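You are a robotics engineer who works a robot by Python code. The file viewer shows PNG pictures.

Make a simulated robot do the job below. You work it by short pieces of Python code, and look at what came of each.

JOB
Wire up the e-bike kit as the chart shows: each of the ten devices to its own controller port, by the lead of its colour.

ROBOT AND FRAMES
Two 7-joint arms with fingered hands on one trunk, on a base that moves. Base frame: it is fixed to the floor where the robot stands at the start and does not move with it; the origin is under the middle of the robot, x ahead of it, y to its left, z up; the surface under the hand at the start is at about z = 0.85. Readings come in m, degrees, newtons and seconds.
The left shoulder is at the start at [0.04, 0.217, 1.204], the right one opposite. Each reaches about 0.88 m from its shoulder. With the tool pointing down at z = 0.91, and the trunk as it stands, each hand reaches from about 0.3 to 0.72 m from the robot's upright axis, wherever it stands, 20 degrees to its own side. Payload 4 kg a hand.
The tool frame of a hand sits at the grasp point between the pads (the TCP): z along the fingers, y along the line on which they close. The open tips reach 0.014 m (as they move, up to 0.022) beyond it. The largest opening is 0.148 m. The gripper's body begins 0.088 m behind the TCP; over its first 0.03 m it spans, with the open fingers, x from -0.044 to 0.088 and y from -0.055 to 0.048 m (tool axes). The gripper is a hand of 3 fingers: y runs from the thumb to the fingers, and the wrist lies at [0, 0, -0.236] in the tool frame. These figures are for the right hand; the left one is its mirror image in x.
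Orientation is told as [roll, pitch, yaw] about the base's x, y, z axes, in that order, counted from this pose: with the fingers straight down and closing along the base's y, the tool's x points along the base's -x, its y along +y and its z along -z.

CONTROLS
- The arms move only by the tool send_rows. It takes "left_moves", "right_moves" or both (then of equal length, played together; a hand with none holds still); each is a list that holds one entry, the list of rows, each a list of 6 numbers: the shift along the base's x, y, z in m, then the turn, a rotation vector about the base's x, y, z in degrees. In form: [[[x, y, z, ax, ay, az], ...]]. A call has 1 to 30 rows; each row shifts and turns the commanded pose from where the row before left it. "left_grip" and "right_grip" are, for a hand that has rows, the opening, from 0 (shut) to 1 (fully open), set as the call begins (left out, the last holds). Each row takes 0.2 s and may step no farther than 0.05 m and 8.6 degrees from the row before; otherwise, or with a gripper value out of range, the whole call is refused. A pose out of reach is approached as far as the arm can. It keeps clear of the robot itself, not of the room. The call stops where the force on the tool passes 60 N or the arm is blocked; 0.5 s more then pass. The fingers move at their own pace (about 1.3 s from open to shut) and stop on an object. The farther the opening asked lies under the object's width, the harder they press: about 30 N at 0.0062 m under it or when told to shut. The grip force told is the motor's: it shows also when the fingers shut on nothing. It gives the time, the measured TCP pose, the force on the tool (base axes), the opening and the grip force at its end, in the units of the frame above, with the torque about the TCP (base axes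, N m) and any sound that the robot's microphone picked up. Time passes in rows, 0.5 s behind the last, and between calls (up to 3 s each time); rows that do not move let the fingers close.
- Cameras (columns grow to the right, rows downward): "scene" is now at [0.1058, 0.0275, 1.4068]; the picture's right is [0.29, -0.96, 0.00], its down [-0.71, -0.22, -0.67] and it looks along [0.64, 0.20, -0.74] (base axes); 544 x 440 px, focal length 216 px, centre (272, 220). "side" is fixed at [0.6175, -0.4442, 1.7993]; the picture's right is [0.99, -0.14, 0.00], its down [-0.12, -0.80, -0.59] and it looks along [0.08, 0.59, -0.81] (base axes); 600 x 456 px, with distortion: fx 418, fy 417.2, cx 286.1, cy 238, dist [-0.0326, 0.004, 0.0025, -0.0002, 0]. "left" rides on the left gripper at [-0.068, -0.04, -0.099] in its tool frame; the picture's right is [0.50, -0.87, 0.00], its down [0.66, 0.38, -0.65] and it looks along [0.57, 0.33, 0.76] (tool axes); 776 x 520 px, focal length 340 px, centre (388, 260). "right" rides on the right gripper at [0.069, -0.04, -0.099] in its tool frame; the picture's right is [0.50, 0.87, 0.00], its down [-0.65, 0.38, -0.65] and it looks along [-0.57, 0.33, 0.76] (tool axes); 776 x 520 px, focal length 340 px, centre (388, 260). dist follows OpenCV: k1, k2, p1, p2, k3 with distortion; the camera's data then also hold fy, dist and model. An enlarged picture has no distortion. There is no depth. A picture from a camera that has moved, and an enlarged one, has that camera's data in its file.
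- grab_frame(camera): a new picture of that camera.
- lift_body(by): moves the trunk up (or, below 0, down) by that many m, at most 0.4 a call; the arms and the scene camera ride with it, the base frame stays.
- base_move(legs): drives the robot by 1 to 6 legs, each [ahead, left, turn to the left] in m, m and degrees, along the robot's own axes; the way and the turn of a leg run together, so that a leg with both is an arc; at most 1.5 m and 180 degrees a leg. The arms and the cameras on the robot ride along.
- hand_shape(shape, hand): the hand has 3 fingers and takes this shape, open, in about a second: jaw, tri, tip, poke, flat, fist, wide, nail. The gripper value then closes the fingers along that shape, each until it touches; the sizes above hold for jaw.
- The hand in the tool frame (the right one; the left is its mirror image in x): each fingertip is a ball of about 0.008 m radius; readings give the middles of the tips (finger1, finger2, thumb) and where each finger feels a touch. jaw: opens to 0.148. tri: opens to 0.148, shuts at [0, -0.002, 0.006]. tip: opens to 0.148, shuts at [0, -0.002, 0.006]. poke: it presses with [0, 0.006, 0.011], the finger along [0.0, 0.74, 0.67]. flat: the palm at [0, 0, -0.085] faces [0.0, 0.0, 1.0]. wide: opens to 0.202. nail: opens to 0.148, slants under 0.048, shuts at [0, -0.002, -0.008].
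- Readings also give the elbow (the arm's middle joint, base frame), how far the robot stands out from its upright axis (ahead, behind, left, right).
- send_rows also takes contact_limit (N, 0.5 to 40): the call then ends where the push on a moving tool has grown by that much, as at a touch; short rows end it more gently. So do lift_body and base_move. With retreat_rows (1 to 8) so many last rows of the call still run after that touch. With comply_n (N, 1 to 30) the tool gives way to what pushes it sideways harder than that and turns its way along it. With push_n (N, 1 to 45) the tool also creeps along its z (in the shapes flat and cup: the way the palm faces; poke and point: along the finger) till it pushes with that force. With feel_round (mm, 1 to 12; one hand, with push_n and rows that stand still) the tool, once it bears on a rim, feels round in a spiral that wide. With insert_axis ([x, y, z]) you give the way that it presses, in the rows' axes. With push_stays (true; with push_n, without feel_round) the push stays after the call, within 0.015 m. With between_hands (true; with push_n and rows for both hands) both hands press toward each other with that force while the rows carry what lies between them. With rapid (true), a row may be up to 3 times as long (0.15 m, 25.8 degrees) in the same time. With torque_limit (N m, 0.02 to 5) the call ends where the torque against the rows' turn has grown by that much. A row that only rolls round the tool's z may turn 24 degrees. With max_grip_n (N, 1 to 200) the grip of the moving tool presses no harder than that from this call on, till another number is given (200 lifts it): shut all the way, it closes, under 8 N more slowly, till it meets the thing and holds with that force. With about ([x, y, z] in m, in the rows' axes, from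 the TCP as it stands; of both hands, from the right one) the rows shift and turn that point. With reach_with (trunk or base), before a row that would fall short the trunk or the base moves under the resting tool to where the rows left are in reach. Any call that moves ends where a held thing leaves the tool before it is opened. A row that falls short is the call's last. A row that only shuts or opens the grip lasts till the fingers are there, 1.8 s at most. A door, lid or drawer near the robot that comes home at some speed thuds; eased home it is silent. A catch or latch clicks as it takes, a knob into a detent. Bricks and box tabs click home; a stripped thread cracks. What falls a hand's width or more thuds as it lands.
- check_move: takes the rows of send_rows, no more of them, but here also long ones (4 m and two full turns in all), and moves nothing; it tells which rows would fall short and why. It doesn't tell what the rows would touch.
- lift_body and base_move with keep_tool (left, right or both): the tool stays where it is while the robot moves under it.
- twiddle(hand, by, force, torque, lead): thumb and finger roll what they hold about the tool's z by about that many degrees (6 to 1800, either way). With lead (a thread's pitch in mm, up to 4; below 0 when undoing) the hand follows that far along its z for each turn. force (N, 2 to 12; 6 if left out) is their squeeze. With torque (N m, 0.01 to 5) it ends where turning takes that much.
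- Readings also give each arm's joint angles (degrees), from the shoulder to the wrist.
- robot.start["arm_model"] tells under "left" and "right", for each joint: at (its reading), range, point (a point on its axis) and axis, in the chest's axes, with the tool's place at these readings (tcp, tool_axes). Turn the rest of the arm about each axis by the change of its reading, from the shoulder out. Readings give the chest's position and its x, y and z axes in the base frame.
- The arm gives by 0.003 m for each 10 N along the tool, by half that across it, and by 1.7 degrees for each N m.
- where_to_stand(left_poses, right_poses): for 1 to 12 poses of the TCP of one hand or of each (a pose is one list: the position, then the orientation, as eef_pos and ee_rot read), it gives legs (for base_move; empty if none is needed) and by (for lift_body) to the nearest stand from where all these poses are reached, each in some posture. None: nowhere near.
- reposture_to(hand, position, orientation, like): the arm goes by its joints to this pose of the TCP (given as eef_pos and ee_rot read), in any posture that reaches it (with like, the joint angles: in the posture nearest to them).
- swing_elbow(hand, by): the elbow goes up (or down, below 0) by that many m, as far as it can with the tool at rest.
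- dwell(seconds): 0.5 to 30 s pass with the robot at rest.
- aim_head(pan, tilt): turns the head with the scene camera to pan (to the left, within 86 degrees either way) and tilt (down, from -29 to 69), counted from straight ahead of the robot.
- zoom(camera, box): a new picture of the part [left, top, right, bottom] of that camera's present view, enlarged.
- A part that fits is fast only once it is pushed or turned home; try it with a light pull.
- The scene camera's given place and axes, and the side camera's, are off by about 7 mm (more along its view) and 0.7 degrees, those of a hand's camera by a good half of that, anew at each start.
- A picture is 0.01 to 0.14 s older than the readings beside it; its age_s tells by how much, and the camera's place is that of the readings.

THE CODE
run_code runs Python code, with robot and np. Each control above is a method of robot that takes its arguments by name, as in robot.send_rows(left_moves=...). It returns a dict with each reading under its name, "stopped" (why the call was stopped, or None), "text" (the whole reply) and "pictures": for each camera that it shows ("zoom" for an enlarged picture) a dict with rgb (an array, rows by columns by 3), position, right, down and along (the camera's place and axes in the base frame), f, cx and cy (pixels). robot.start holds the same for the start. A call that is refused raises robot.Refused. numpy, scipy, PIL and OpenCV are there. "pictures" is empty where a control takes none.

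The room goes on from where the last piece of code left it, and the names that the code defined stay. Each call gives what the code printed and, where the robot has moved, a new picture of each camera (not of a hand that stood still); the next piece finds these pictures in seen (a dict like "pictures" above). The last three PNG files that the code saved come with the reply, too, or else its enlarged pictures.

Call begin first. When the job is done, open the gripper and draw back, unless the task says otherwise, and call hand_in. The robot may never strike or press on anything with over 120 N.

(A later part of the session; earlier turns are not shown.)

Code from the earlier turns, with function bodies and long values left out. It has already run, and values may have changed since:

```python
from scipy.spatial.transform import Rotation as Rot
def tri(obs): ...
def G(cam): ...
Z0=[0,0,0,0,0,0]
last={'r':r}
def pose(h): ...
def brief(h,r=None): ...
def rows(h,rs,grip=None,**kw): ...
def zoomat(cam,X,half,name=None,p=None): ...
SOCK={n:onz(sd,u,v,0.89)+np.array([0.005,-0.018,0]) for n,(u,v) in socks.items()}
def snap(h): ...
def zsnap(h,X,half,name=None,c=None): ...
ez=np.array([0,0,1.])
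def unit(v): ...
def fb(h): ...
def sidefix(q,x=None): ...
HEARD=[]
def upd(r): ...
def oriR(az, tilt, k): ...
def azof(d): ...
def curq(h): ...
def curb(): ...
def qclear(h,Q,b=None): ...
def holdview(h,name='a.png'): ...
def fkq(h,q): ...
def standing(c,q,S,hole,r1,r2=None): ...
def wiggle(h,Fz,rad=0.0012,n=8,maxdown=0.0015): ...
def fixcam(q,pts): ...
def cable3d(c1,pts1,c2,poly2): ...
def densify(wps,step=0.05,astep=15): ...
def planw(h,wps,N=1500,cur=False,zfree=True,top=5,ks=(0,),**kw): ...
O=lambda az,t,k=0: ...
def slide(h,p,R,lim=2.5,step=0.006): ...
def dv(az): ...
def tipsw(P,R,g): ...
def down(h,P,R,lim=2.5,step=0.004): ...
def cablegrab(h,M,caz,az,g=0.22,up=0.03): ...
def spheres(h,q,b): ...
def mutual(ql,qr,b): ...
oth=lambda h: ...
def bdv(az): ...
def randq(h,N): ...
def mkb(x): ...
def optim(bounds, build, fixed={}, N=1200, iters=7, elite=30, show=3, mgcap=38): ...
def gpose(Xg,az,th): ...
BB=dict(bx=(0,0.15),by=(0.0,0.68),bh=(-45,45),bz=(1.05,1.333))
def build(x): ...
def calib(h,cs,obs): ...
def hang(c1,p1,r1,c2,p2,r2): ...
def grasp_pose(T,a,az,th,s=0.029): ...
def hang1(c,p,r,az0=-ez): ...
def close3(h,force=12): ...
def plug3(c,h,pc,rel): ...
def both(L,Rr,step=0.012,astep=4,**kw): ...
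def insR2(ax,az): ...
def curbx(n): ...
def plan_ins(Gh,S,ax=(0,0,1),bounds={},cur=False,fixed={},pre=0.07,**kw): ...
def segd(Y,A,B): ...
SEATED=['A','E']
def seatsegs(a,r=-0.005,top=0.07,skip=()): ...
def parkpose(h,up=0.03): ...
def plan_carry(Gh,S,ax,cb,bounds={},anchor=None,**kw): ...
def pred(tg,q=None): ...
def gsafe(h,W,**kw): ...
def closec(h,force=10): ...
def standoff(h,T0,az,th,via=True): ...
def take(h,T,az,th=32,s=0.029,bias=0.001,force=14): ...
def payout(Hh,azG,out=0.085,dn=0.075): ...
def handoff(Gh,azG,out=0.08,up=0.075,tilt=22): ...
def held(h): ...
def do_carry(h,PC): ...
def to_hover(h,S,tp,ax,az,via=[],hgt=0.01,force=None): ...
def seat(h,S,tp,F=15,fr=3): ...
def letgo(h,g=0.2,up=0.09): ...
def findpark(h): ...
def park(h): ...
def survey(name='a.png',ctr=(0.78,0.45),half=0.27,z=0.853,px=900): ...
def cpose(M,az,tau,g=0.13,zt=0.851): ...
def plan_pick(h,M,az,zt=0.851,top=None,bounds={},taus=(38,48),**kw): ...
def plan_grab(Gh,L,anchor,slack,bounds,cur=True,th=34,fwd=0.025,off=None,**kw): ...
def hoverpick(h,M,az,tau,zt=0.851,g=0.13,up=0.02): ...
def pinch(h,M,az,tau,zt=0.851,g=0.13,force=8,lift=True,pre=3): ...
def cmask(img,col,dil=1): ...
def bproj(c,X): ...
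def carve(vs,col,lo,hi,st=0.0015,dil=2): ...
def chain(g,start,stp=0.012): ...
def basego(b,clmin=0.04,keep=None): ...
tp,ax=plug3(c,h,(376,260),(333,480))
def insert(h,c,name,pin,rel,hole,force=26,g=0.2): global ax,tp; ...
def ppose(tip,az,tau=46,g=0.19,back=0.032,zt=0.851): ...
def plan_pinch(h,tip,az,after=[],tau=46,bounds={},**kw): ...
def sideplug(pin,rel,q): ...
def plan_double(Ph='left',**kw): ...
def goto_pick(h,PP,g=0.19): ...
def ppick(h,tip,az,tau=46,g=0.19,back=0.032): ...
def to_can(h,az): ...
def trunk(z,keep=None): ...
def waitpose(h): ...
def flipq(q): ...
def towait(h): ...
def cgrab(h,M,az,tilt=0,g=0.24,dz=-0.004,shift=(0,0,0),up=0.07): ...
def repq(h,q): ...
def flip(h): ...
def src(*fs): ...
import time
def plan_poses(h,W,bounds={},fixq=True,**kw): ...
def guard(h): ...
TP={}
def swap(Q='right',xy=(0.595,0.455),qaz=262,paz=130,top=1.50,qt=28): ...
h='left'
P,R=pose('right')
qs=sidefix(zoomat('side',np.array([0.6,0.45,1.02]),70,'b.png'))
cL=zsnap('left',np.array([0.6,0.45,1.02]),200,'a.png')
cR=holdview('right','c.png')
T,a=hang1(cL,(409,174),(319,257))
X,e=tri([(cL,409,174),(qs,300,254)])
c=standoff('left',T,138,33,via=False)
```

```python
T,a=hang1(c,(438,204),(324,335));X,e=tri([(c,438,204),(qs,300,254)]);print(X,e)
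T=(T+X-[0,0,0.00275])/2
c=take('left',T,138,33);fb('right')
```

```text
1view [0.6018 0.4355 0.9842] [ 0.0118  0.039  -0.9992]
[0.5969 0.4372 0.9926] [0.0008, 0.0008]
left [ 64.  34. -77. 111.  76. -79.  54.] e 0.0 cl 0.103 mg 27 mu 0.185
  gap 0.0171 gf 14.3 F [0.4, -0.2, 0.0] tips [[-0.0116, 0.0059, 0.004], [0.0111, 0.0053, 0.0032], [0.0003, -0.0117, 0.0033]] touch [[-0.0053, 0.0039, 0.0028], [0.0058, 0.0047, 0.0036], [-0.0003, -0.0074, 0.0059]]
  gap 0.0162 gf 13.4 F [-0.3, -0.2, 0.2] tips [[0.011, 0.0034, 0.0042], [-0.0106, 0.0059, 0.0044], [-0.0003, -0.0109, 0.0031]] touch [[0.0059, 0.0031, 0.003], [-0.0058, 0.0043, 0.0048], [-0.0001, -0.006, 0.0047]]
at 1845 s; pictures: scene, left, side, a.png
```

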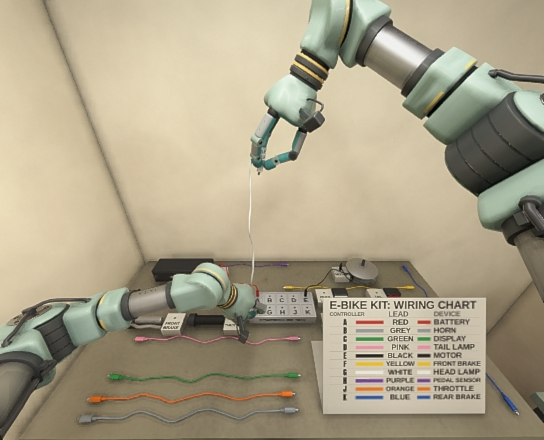

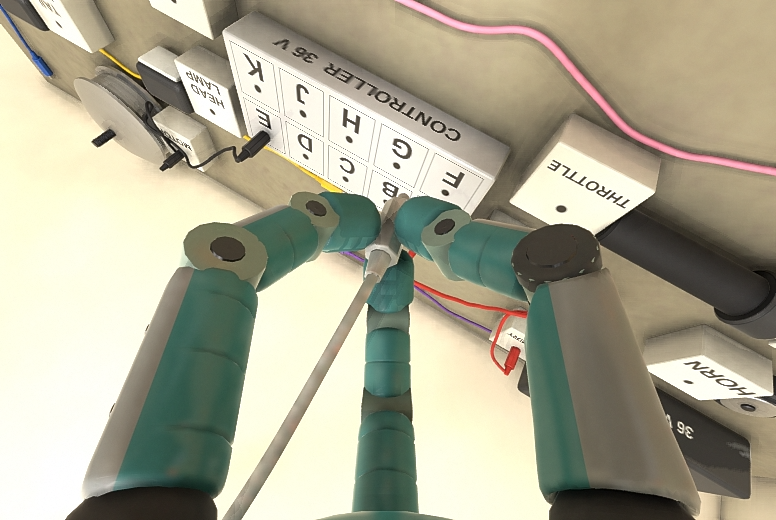

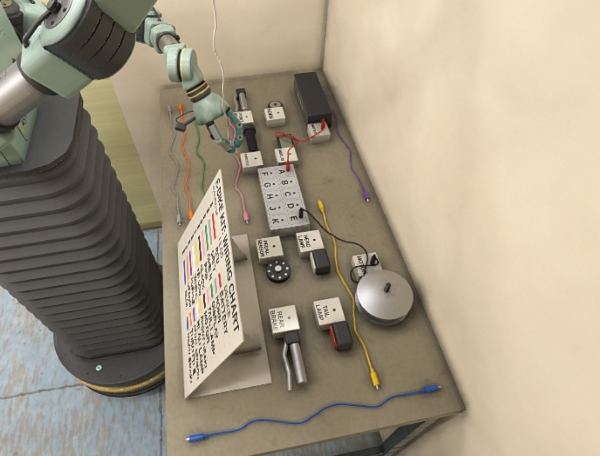

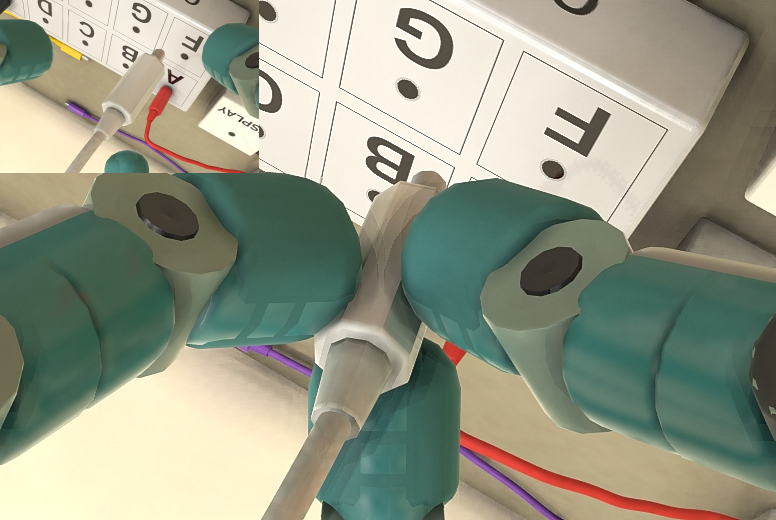

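```python
TP['left']=plug3(c,'left',(428,184),(335,420))
def axQ(ax):
    a=unit(ax);rv=np.cross(a,ez);return Rot.from_rotvec(unit(rv)*np.arcsin(np.linalg.norm(rv))).as_matrix()
def azcur(h): return azof(pose(h)[1]@np.array([0,-1.,0]))%360
def plan_two(h,name,iaz,Pc=None,bounds={},L=0.38,**kw):
    o=oth(h);S=np.array(SOCK[name]);Q=axQ(TP[h][1]);b0=curb();P0,Ra=pose(h);Po,Ro=pose(o);a0=azcur(h);ao=azcur(o)
    Pc=P0+[0,0,0.05] if Pc is None else np.array(Pc)
    def build(x):
        b=mkb(x);n=len(b);W=np.c_[x['ox'],x['oy'],x['oz']];Rw=oriR(ao+x['od'],x['ot'],0);Ri=oriR(x['iaz'],0,0)@Q;Rc=oriR((a0+x['iaz'])/2,25,0)
        B0=np.tile(b0,(n,1));B1=np.c_[b[:,:2],B0[:,2:]];B2=np.c_[b[:,:3],B0[:,3]];C_=np.tile(Pc,(n,1))
        K=lambda bb:dict(b=bb,**{h:(C_,Rc),o:(W,Rw)})
        st=[dict(b=B0,**{h:(C_,Rc),o:((W+Po)/2,oriR(ao+x['od']/2,(x['ot']+28)/2,0))}),K(B0),K(B1),K((B1+B2)/2),K(B2),K(b),dict(b=b,**{h:(S+[0,0,0.1],Ri)}),dict(b=b,**{h:(S+[0,0,0.016],Ri)})]
        pen=np.maximum(np.linalg.norm(W-Pc,axis=1)-L,0)+np.maximum(np.linalg.norm(W-S-[0,0,0.03],axis=1)-L,0)
        return st,-500*pen-0.02*np.abs(x['od'])-0.02*np.abs(b[:,2]-b0[2])-5*np.linalg.norm(b[:,:2]-b0[:2],axis=1)
    bd=dict(BB,bh=(-60,60),by=(0.1,0.6),iaz=iaz,ox=(0.5,0.8),oy=(S[1]-0.33,S[1]+0.33),oz=(1.12,1.3),od=(-50,50),ot=(10,60))
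    return optim(dict(bd,**bounds),build,fixed={a:curq(a) for a in ['left','right']},**dict(dict(N=700,iters=6),**kw))
t0=time.time();PT=plan_two('left','G',(150,190));print(time.time()-t0)
```

```text
tp [-0.     -0.0079  0.0334] ax [ 0.0185 -0.2915  0.9564] theta 17.0 grip from tip 0.0305 [-0.  -1.   0.9  0.3]
score 42.3 mg 34 cl 0.072 mu 0.104 err 0.0000 b [0.044 0.323 2.642 1.234] {'bx': 0.03, 'by': 0.32, 'bh': 2.64, 'bz': 1.23, 'iaz': 150.08, 'ox': 0.57, 'oy': 0.22, 'oz': 1.2, 'od': 4.21, 'ot': 48.57}
   left [ 76.  30. -80. 110.  91. -92.  67.] [ 74.  13. -77.  60.  94. -87.  39.]
   right [100.  38. -71.  92. -94.  95. 130.] [ 92.  48. -69.  94. -84.  86. 119.]
6.440823554992676
at 1845 s; pictures: none, as the robot has not moved
```

```python
PT=plan_two('left','G',(150,190),bounds=dict(ox=(0.66,0.8),oz=(1.18,1.3)))
def do_two(h,PT):
    st=PT['steps'];o=oth(h)
    r=both([st[0]['left'],st[1]['left']],[st[0]['right'],st[1]['right']],step=0.012,contact_limit=2.5)
    if r['stopped']: raise Exception('stopped')
    guard(h);guard(o);basego(st[-1]['b'],keep='both');trunk(st[-1]['b'][3],'both');guard(h);guard(o)
    print(curq('left'),curq('right'),[qclear(a,curq(a)[None])[0] for a in (h,o)])
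def s1(s): return {k:((np.array(v[0]).reshape(3),np.array(v[1]).reshape(3,3)) if k in('left','right') else v) for k,v in s.items()}
print(PT['steps'][0].keys(),PT['steps'][0]['left'][0].shape,PT['score'] if 'score' in PT else PT.keys())
```

```text
score 42.4 mg 34 cl 0.088 mu 0.137 err 0.0000 b [ 0.049  0.372 -0.654  1.234] {'bx': 0.03, 'by': 0.37, 'bh': -0.65, 'bz': 1.23, 'iaz': 150.0, 'ox': 0.66, 'oy': 0.18, 'oz': 1.21, 'od': -0.37, 'ot': 49.04}
   left [ 76.  30. -80. 110.  91. -92.  67.] [ 74.  12. -78.  63.  93. -88.  46.]
   right [101.  36. -73.  81. -94.  96. 122.] [ 96.  40. -76.  63. -83.  97.  95.]
dict_keys(['b', 'left', 'qleft', 'right', 'qright']) (3,) dict_keys(['x', 'sc', 'steps'])
at 1845 s; pictures: none, as the robot has not moved
```

```python
do_two('left',PT)
c=to_hover('left',SOCK['G'],*TP['left'],PT['x']['iaz'],force=20);fb('right')
```

```text
base path tr 0.1 34
base [ 0.0498  0.3727 -0.      1.3315] None
trunk [0.056, 0.3718, 1.235] None
[ 89.7  32.3 -79.9 108.2 105.5 -96.4  69.8] [ 93.9  41.  -69.8  65.3 -87.5  99.9  96.3] [array([0.1367]), array([0.1072])]
left [ 76.  12. -77.  65.  96. -91.  48.] e 0.0 cl 0.089 mg 35 mu 0.155
left t 1875.5 pos [0.7036, 0.4029, 0.9361] rot [16.9, -1.2, -120.5] F [0.4, 0.0, -1.3] gap 0.0181 gf 20.1 stop None
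  gap 0.0181 gf 20.1 F [0.4, 0.0, -1.3] tips [[-0.0096, 0.0047, 0.0028], [0.0097, 0.0046, 0.0031], [0.0003, -0.0117, 0.0033]] touch [[-0.0054, 0.0025, 0.0022], [0.006, 0.002, 0.0031], [0.0, -0.0074, 0.0048]]
hole [416.9637 190.1827] pin [395.2 249.7] rel [302.8355 484.0873]
  gap 0.0161 gf 14.1 F [0.1, 0.0, -0.4] tips [[0.011, 0.0034, 0.0042], [-0.0106, 0.0059, 0.0044], [-0.0003, -0.0109, 0.0031]] touch [[0.0067, 0.0031, 0.0037], [-0.0063, 0.0036, 0.0036], [0.0002, -0.0061, 0.0051]]
at 1876 s; pictures: scene, right, left, side, a.png
```

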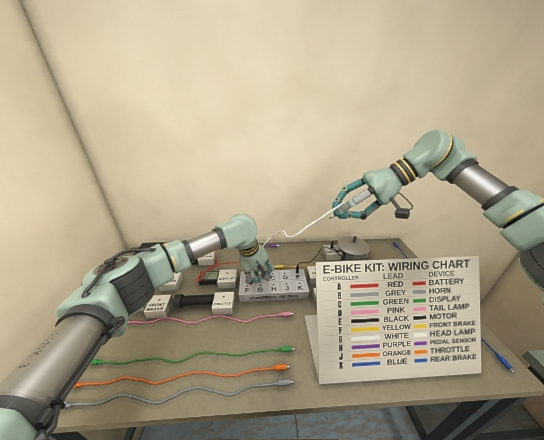

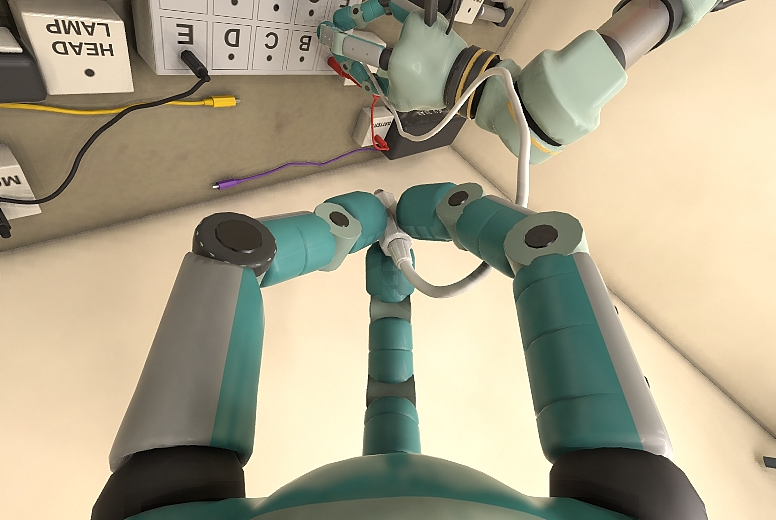

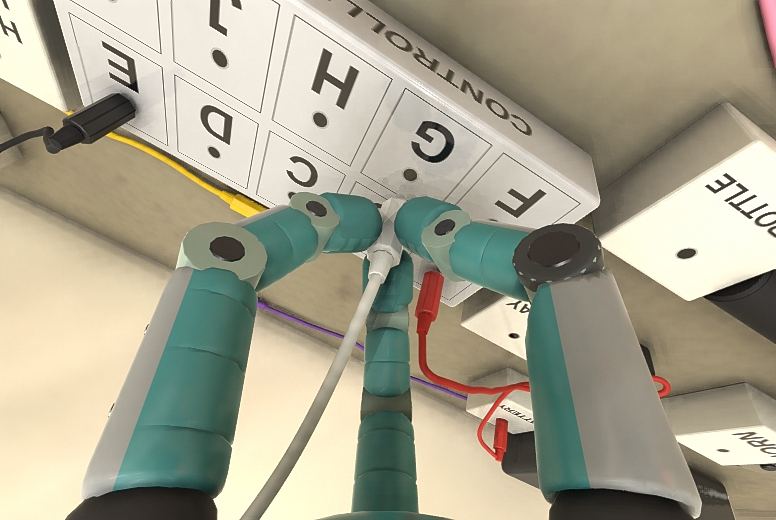

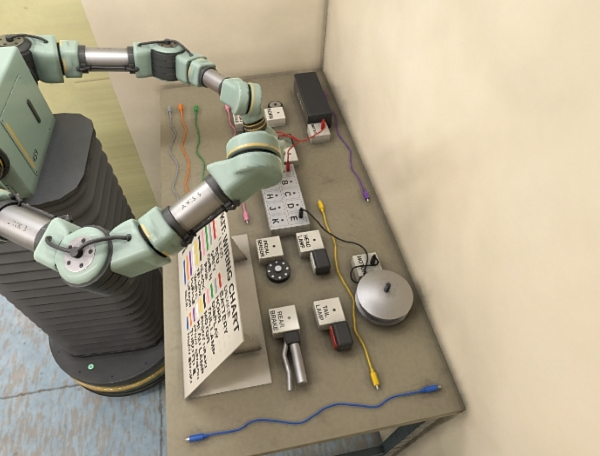

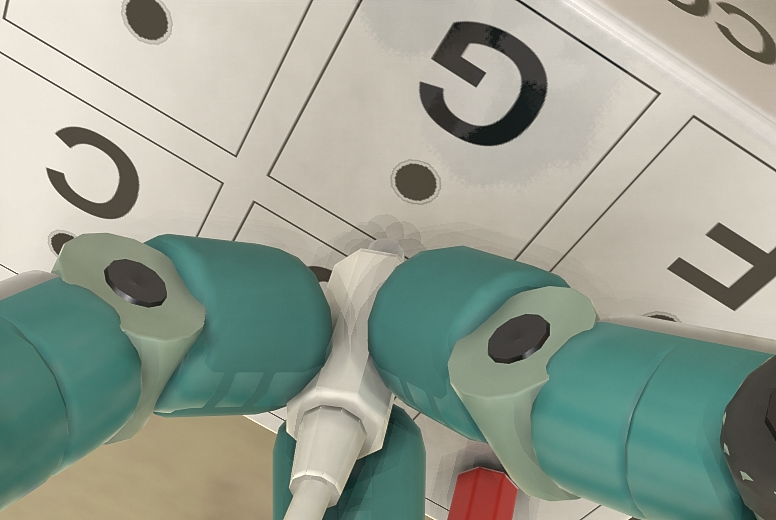

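```python
ok=insert('left',c,'G',(386,254),(315,490),(416,182));fb('right')
c=snap('left');qh=zoomat('scene',np.array([0.72,0.33,0.98]),90,'a.png')
```

```text
tp [-0.0006 -0.0064  0.0325] ax [ 0.0092 -0.2227  0.9748] theta 12.9 grip from tip 0.0296 [-0.  -1.5  1.6  0.4]
hole px [416 182] vs map [-0.0012 -0.0009  0.    ] tip-hole [0.0026 0.0003 0.0125] tilt [ 2.6  3.1 -0. ]
stop stopped in row 14 (left hand): the force on the tool changed by as muc tip rel [-0.0016 -0.0005 -0.0054] F [0.8, 0.54, -1.01]
  gap 0.0178 gf 26.0 F [0.7, 0.7, -1.9] tips [[-0.01, 0.0062, 0.0033], [0.0098, 0.0061, 0.0025], [-0.0005, -0.0109, 0.0032]] touch [[-0.0062, 0.0032, 0.0018], [0.0053, 0.0045, 0.0019], [0.0, -0.0072, 0.0043]]
['the left tool went since the first touch: [-0.0013, 0.0016, -0.0019]'] tip rel [-0.0028  0.0004 -0.0077] [1.4, -1.5, 2.1]
  gap 0.0179 gf 26.2 F [1.4, -1.5, 2.1] tips [[-0.01, 0.0062, 0.0033], [0.0098, 0.0061, 0.0025], [-0.0005, -0.0109, 0.0032]] touch [[-0.0057, 0.0044, 0.0014], [0.0051, 0.0045, 0.0021], [-0.0002, -0.0054, 0.0042]]
G NOT seated
  gap 0.0161 gf 13.6 F [0.8, 0.3, 0.3] tips [[0.011, 0.0034, 0.0042], [-0.0106, 0.0059, 0.0044], [-0.0003, -0.0109, 0.0031]] touch [[0.0058, 0.0035, 0.0032], [-0.0053, 0.0046, 0.0039], [-0.0003, -0.0053, 0.0049]]
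at 1898 s; pictures: scene, left, side, a.png
```

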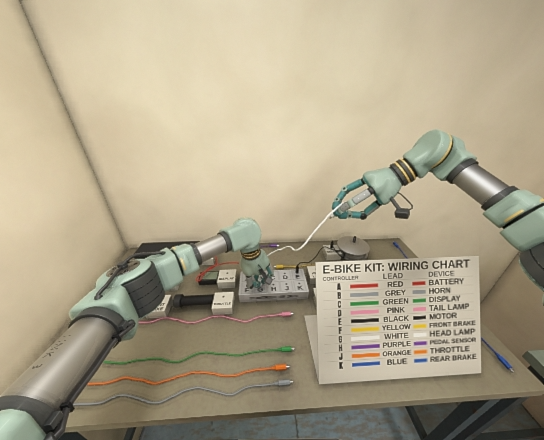

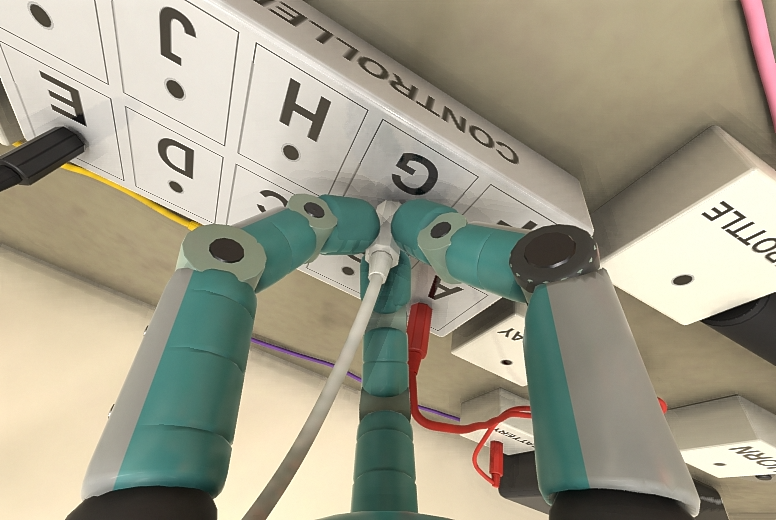

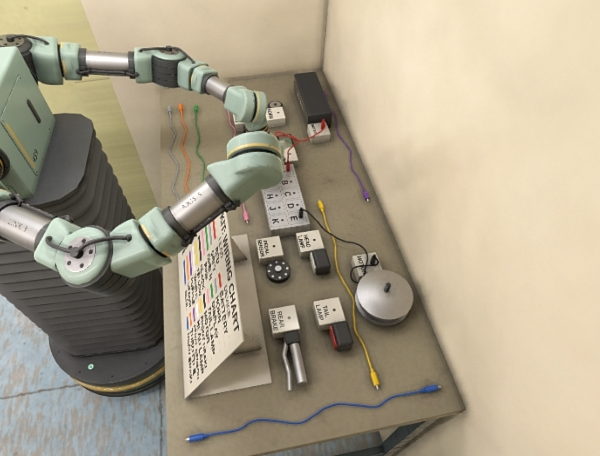

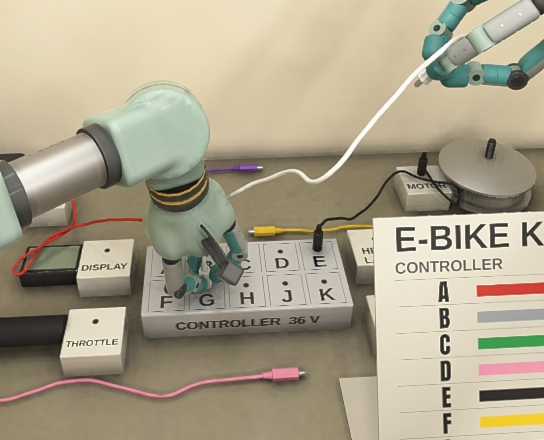

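```python
print(HEARD[-4:]);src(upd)
c=holdview('left','a.png');qh=zoomat('scene',SOCK['G'],25,'b.png')
```

```text
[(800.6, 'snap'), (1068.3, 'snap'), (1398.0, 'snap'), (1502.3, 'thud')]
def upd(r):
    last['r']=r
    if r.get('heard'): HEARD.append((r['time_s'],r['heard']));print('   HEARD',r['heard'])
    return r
at 1898 s; pictures: a.png, b.png
```

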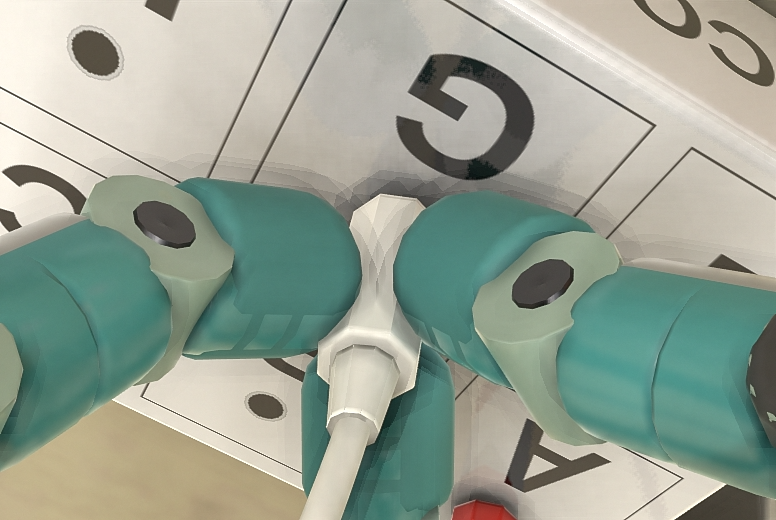

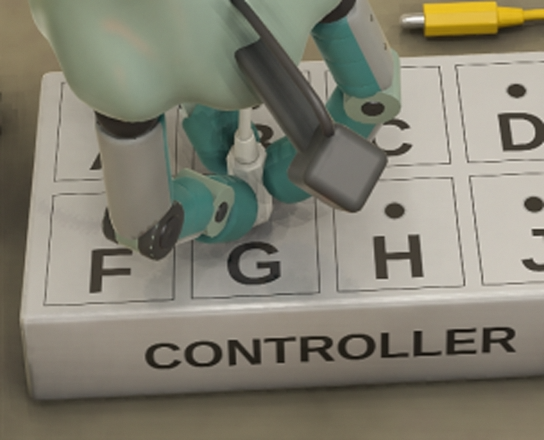

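```python
S=np.array(SOCK['G']);h='left'
r=rows(h,[Z0]*5,push_n=15,insert_axis=[0,0,-1],feel_round=2);P,R=pose(h)
print([l for l in r['text'].split('\n') if not l.startswith(('left_','right_','chest','head','trunk','robot','stands'))],'tip rel',P+R@tp-S,r[h+'_force']);fb(h)
c=holdview('left','a.png')
```

```text
['time_s: 1915.5', "left joints allow a turn about the tool's z of: [210.0, -130.0]", 'the left tool went since the first touch: [-0.0001, -0.0008, 0.0008]'] tip rel [-0.0033 -0.     -0.0072] [2.6, 0.7, 0.2]
  gap 0.0175 gf 26.0 F [2.6, 0.7, 0.2] tips [[-0.01, 0.0062, 0.0033], [0.0098, 0.0061, 0.0025], [-0.0005, -0.0109, 0.0032]] touch [[-0.0061, 0.0044, 0.0026], [0.0059, 0.0042, 0.0035], [0.0003, -0.0064, 0.004]]
at 1915 s; pictures: scene, side, a.png
```

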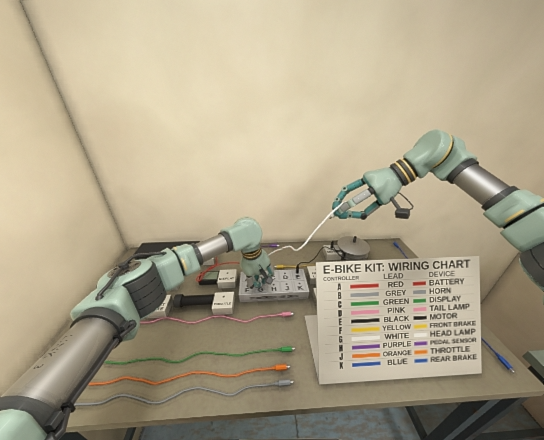

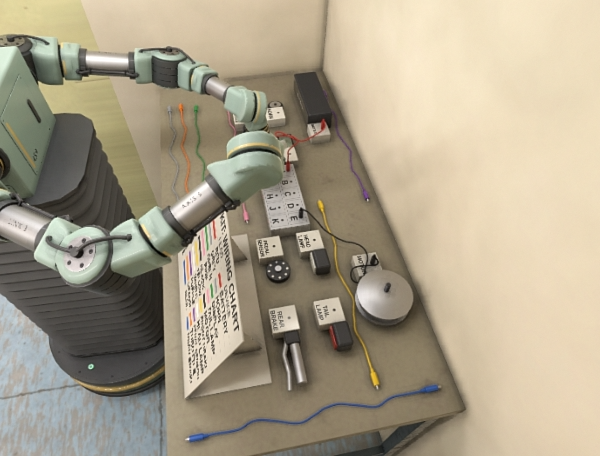

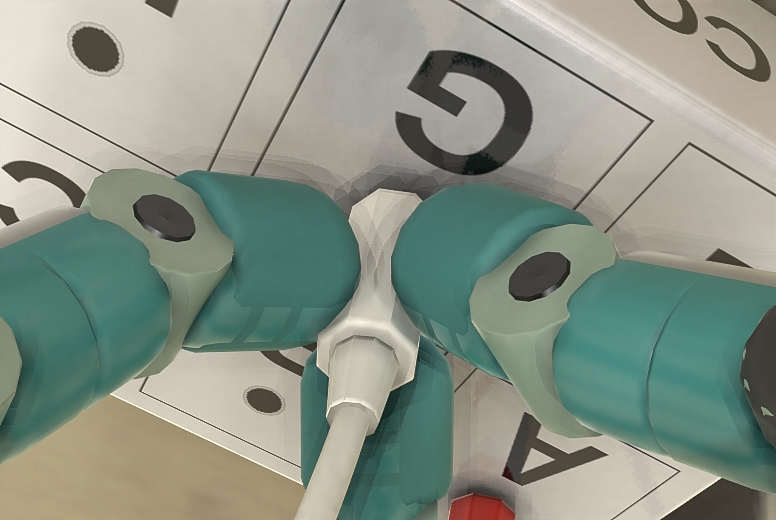

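```python
P,R=pose(h);rows(h,[[0.0012,0,0,0,0,0],Z0])
for i in range(3):
    n=len(HEARD);r=rows(h,[Z0]*4,push_n=15,insert_axis=[0,0,-1]);P,R=pose(h);print('tip rel',P+R@tp-S,r[h+'_force']);fb(h)
    if len(HEARD)>n or not held(h): break
c=holdview('left','a.png')
```

```text
tip rel [-0.0034  0.0002 -0.0083] [0.0, 1.8, 15.6]
  gap 0.0174 gf 26.3 F [0.0, 1.8, 15.6] tips [[-0.01, 0.0062, 0.0033], [0.0104, 0.0065, 0.0023], [0.0002, -0.01, 0.0034]] touch [[-0.0066, 0.0035, 0.0015], [0.0051, 0.0044, 0.0014], [-0.0002, -0.0058, 0.0036]]
tip rel [-0.0034  0.0002 -0.0084] [-1.2, 3.0, 15.2]
  gap 0.0174 gf 25.5 F [-1.2, 3.0, 15.2] tips [[-0.01, 0.0062, 0.0033], [0.009, 0.0058, 0.0017], [0.0002, -0.01, 0.0034]] touch [[-0.006, 0.0042, 0.0021], [0.0048, 0.0038, 0.0018], [0.0, -0.0057, 0.0044]]
tip rel [-0.0029 -0.0002 -0.0099] [0.6, 1.8, 12.6]
  gap 0.0174 gf 26.0 F [0.6, 1.8, 12.6] tips [[-0.01, 0.0062, 0.0033], [0.0102, 0.0057, 0.0035], [0.0002, -0.01, 0.0034]] touch [[-0.0055, 0.0041, 0.0015], [0.0048, 0.0038, 0.0024], [-0.0005, -0.0061, 0.0039]]
at 1921 s; pictures: scene, side, a.png
```

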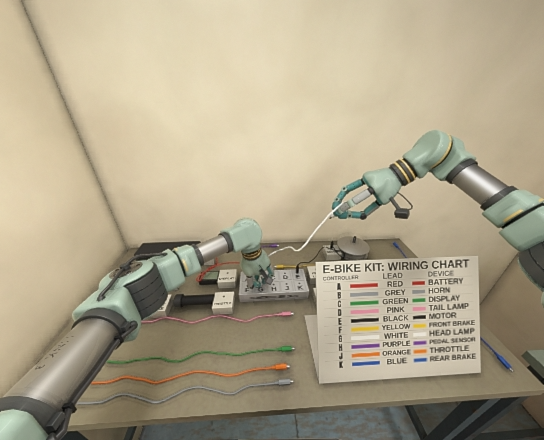

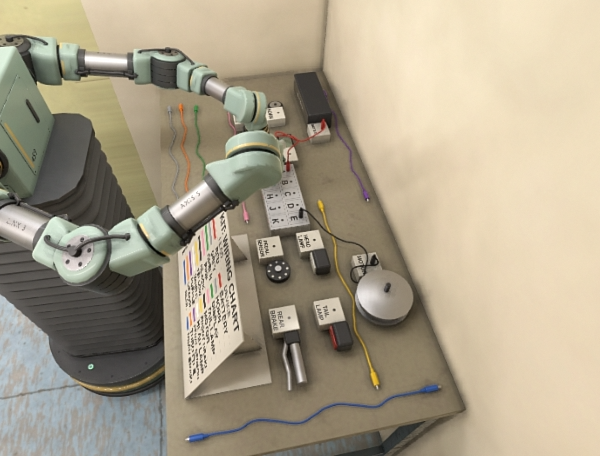

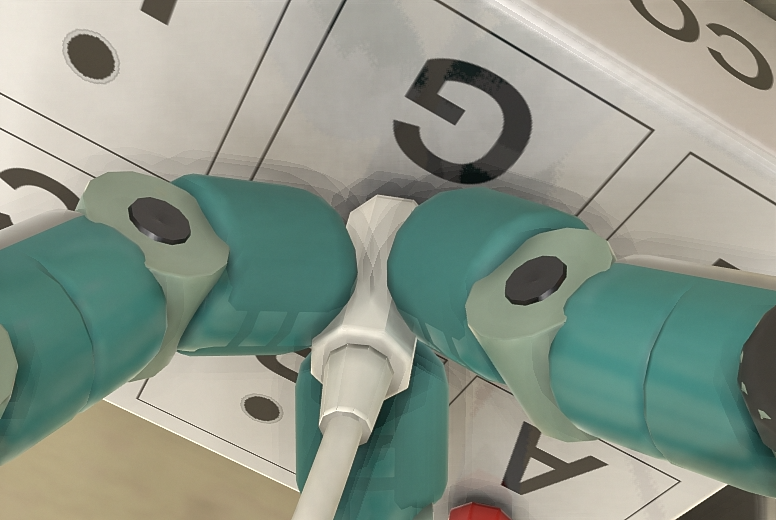

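```python
for i in range(9):
    r=rows(h,[[0,0,0.0008,0,0,0],Z0,Z0,Z0]);P,R=pose(h);F=r.get(h+'_mean force',r[h+'_force']);print('tip rel',P+R@tp-S,F)
    if F[2]<-3.5: break
fb(h);c=holdview('left','a.png');qh=zoomat('scene',SOCK['G'],20,'b.png')
```

```text
tip rel [-0.0021 -0.0008 -0.0098] [1.08, 2.33, 8.89]
tip rel [-0.0023 -0.0006 -0.0098] [2.23, 1.7, 8.46]
tip rel [-0.0024 -0.0005 -0.0098] [3.24, 0.74, 6.54]
tip rel [-0.0024 -0.0003 -0.0097] [1.64, 0.56, 4.87]
tip rel [-0.0023 -0.0004 -0.0097] [1.74, 0.67, 4.88]
tip rel [-0.0022 -0.0004 -0.0096] [1.41, 0.52, 3.53]
tip rel [-0.0022 -0.0004 -0.0096] [1.74, 0.98, 3.3]
tip rel [-0.0022 -0.0004 -0.0096] [1.93, 0.35, 2.29]
tip rel [-0.0021 -0.0004 -0.0094] [2.09, 0.08, 1.05]
  gap 0.0176 gf 26.5 F [1.4, -0.2, -0.2] tips [[-0.01, 0.0062, 0.0033], [0.0102, 0.0057, 0.0035], [-0.0005, -0.0116, 0.0026]] touch [[-0.0065, 0.0039, 0.0022], [0.0055, 0.0035, 0.0017], [0.0, -0.0057, 0.0048]]
at 1934 s; pictures: scene, side, a.png, b.png
```

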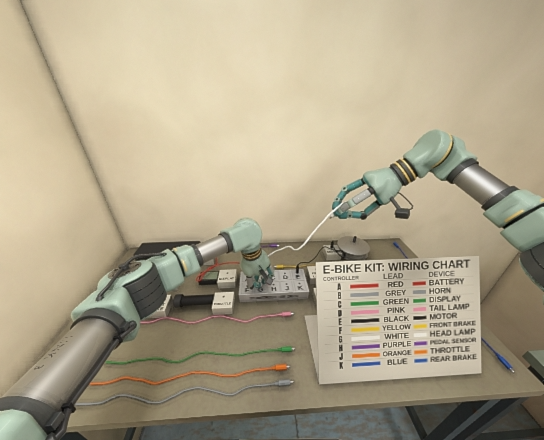

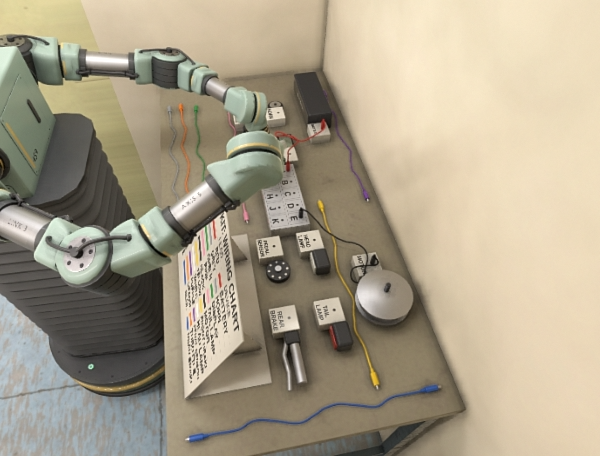

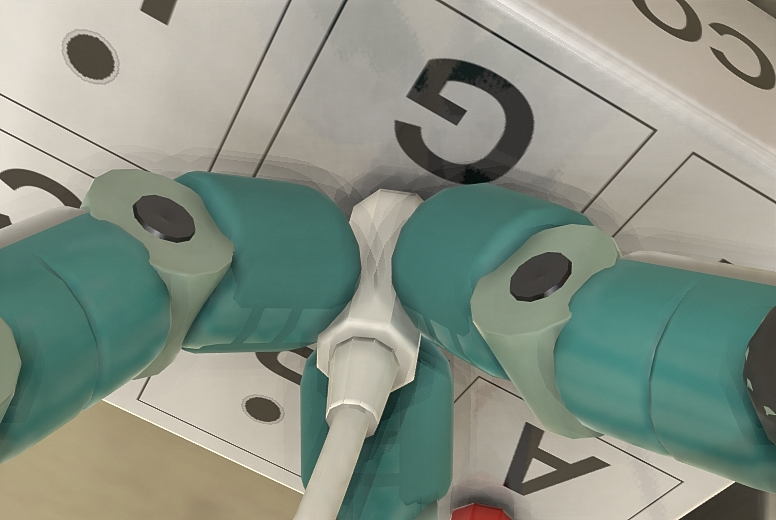

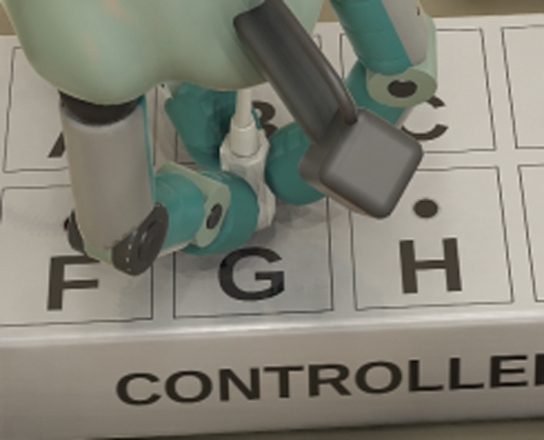

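```python
for i in range(8):
    r=rows(h,[[0,0,0.0008,0,0,0],Z0,Z0,Z0]);P,R=pose(h);F=r.get(h+'_mean force',r[h+'_force']);d=P+R@tp-S;print('tip rel',d,F)
    if F[2]<-3.5 or d[2]>-0.0075: break
fb(h);print([k for k in r if 'hear' in k or 'sound' in k])
```

```text
tip rel [-0.002  -0.0003 -0.0093] [1.58, 0.06, -0.81]
tip rel [-0.0028  0.0013 -0.0105] [1.31, 0.18, -2.75]
tip rel [-0.0028  0.0013 -0.0103] [0.93, 0.35, -5.64]
  gap 0.0176 gf 25.9 F [0.6, 0.9, -6.2] tips [[-0.01, 0.0062, 0.0033], [0.0102, 0.0057, 0.0035], [0.0003, -0.0114, 0.0045]] touch [[-0.0064, 0.0034, 0.0018], [0.005, 0.0038, 0.0015], [0.0006, -0.006, 0.0037]]
[]
at 1938 s; pictures: scene, side
```

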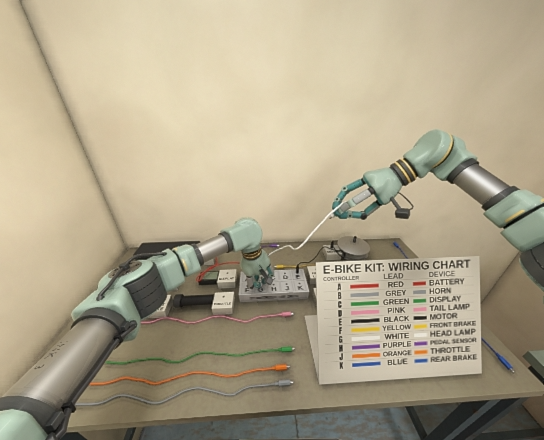

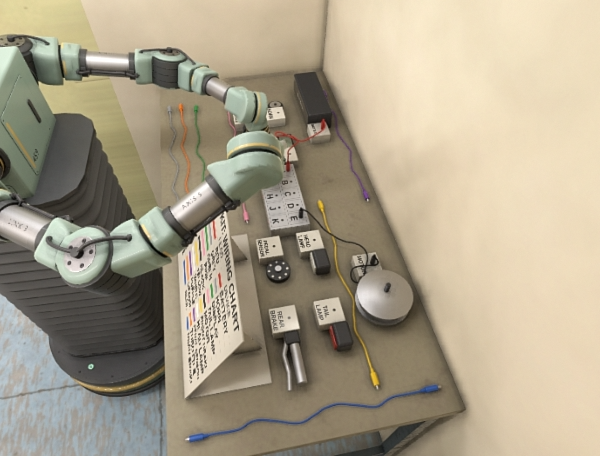

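```python
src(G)
_gf=robot.grab_frame;_zm=robot.zoom
def _log(r):
    if r.get('heard'): HEARD.append((r.get('time_s'),r['heard']));print('   HEARD(pic)',r['heard'])
    return r
robot.grab_frame=lambda *a,**k:_log(_gf(*a,**k));robot.zoom=lambda *a,**k:_log(_zm(*a,**k))
r=rows(h,[Z0]*8,push_n=19,insert_axis=[0,0,-1]);P,R=pose(h);print('tip rel',P+R@tp-S,r[h+'_force']);fb(h)
def unload(h):
    for i in range(4):
        F=last['r'][h+'_force'][2]
        if F<2.5: break
        rows(h,[[0,0,float(min(F*0.0003,0.004)),0,0,0],Z0,Z0])
unload(h);fb(h)
letgo(h,g=0.2,up=0.075)
c=zsnap(h,np.array([0.73,0.425,0.90]),110,'a.png');qh=zoomat('scene',np.array([0.73,0.425,0.91]),25,'b.png')
```

```text
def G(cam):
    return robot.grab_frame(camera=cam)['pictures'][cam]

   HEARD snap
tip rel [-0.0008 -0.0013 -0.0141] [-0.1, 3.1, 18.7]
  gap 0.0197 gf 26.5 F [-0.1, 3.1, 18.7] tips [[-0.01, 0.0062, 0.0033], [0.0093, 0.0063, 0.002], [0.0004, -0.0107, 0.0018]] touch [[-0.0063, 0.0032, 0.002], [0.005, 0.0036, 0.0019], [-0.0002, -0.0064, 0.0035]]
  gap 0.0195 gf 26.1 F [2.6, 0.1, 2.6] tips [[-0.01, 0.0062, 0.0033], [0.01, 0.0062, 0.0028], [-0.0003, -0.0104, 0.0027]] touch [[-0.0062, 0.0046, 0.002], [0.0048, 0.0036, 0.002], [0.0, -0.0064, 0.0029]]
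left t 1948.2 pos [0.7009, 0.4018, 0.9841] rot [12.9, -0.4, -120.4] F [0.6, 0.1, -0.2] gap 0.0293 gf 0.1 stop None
at 1948 s; pictures: scene, left, side, a.png, b.png
```

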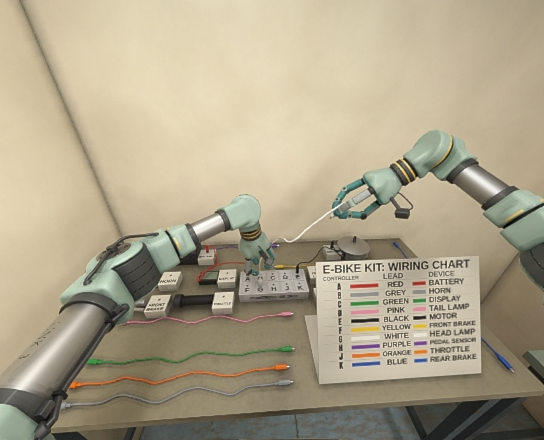

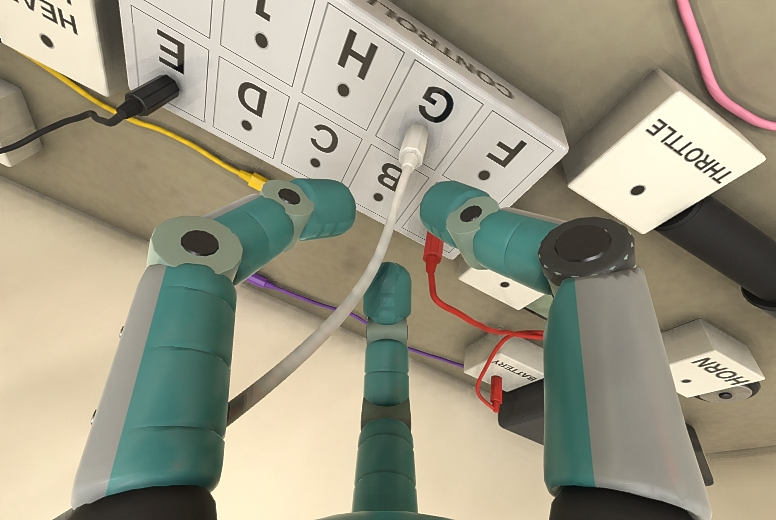

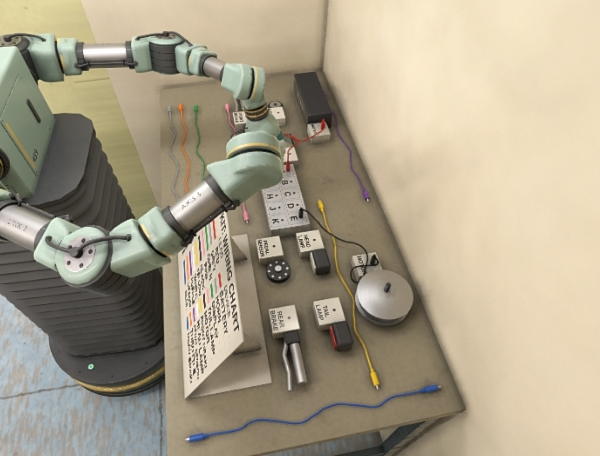

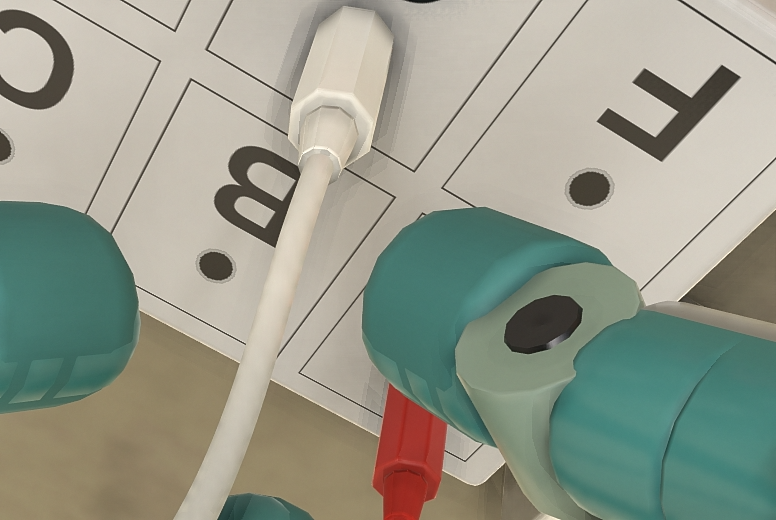

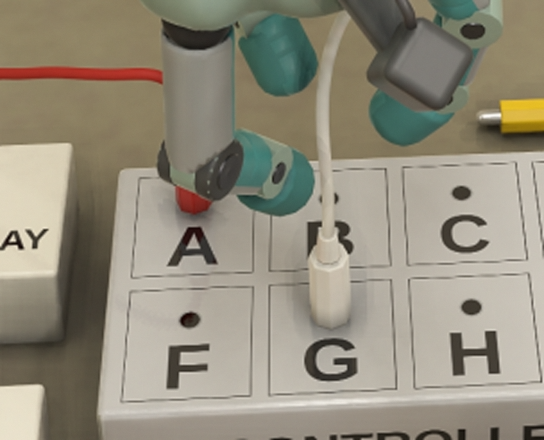

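```python
SEATED.append('G')
def seat(h,S,tp,F=19,fr=3):
    n=len(HEARD);sn=lambda:any('snap' in str(x) for x in HEARD[n:]);P,R=pose(h);d=P+R@tp-S
    if d[2]>-0.0035:
        r=rows(h,[Z0]*5,push_n=F,insert_axis=[0,0,-1],feel_round=fr);P,R=pose(h);d=P+R@tp-S
        print([l for l in r['text'].split('\n') if 'first touch' in l],'tip rel',d,r[h+'_force'])
    for F_ in [F,F+2,F+4]:
        if sn() or d[2]>-0.0035 or not held(h): break
        r=rows(h,[Z0]*7,push_n=F_,insert_axis=[0,0,-1]);P,R=pose(h);d=P+R@tp-S;print('push',F_,'tip rel',d,r[h+'_force'])
    unload(h);fb(h);return sn()
def retreat(h,az,out=0.10,up=0.10,tilt=30,g=0.3):
    P,R=pose(h);r=gsafe(h,[(P+dv(az)*out*0.5+[0,0,up*0.35],R),(P+dv(az)*out+[0,0,up],O(az,tilt))],step=0.01,grip=g,contact_limit=2);brief(h);return r
retreat('left',140,0.12,0.12)
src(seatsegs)
PC=plan_carry('right',np.array(SOCK['head']),TP['right'][1],((0.68,0.78),(0.15,0.25),(1.08,1.2)),dict(bh=(-5,50),by=(0.05,0.42)))
```

```text
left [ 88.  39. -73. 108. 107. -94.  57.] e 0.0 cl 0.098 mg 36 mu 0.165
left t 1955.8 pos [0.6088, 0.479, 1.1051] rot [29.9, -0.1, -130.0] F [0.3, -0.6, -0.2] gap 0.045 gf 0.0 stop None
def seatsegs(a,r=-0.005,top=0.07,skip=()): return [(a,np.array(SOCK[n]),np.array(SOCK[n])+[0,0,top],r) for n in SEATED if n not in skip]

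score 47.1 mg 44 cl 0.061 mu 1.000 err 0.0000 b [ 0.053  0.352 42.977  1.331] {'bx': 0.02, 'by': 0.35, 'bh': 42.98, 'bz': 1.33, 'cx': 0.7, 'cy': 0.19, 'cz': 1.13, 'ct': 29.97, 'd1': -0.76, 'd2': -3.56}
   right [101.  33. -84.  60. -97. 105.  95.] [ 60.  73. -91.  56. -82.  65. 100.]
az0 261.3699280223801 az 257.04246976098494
at 1956 s; pictures: scene, left, side
```

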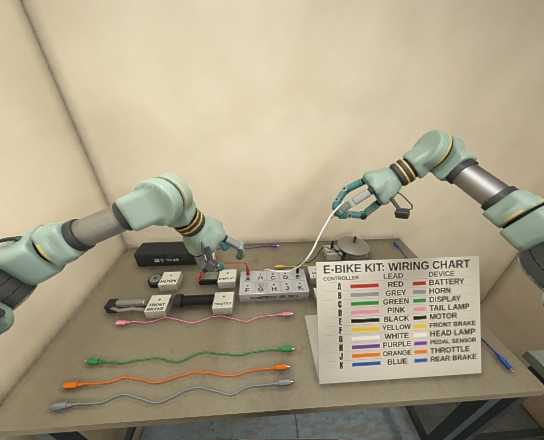

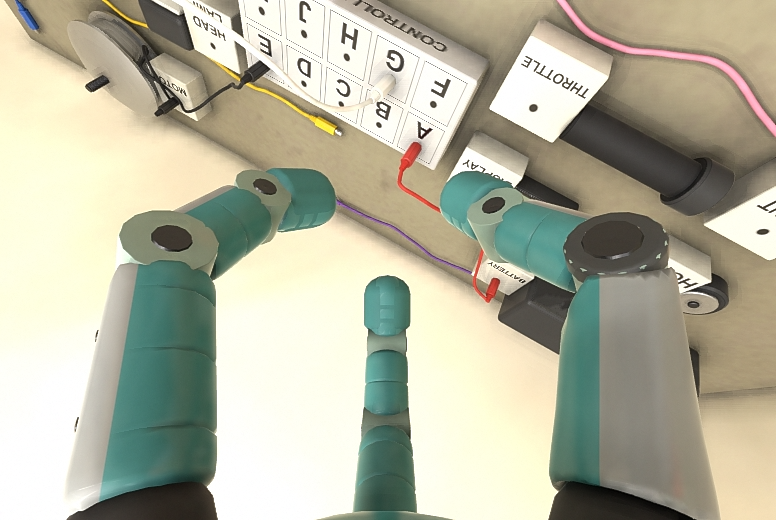

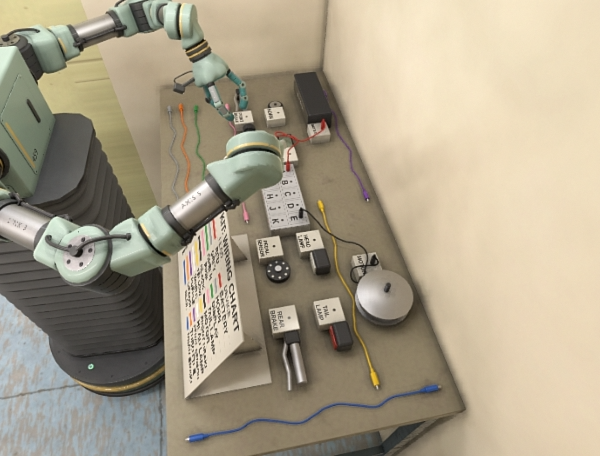

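```python
trunk(1.333,'right');park('left')
PC=plan_carry('right',np.array(SOCK['head']),TP['right'][1],((0.70,0.80),(0.17,0.25),(1.08,1.18)),dict(bh=(5,30),by=(0.15,0.42)))
do_carry('right',PC);guard('right')
c=to_hover('right',SOCK['head'],*TP['right'],PC['az'],force=20)
```

```text
trunk [0.0554, 0.3721, 1.3338] None
transit score 0.085 [[148.0, 30.0, -125.0, 113.0, 142.0, -76.0, 50.0]]
score 39.4 mg 42 cl 0.045 mu 1.000 err 0.0000 b [ 0.073  0.42  30.     1.333] {'bx': 0.0, 'by': 0.42, 'bh': 30.0, 'bz': 1.33, 'cx': 0.7, 'cy': 0.17, 'cz': 1.17, 'ct': 13.55, 'd1': -5.88, 'd2': -22.79}
   right [  99.   29.  -93.   62. -106.  104.  102.] [ 62.  64. -87.  58. -93.  64. 127.]
az0 261.3699280223801 az 232.70462731953842
right [  99.   27.  -97.   55. -103.  100.  101.] e 0.0 cl 0.116 mg 43 mu 0.298
base path tr 0.071 43
base [ 0.0699  0.4225 30.3     1.3312] None
[ 101.1   84.   -89.8   93.  -115.7  109.5  108.7] [ 102.   84.  -91.   93. -115.  109.  109.] [0.1257]
right [ 63.  67. -83.  61. -98.  69. 127.] e 0.0 cl 0.059 mg 43 mu 0.433
right t 1985.3 pos [0.7866, 0.185, 0.9302] rot [14.3, 3.5, -36.8] F [0.1, -0.6, -0.2] gap 0.0158 gf 19.9 stop None
  gap 0.0158 gf 19.9 F [0.1, -0.6, -0.2] tips [[0.011, 0.0034, 0.0042], [-0.0101, 0.0046, 0.0038], [0.0005, -0.01, 0.0031]] touch [[0.006, 0.0031, 0.0038], [-0.0056, 0.0032, 0.0043], [-0.0002, -0.0045, 0.0042]]
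hole [363.4736 196.6299] pin [381.9 243.8] rel [466.3147 452.3539]
at 1985 s; pictures: scene, right, left, side, a.png
```

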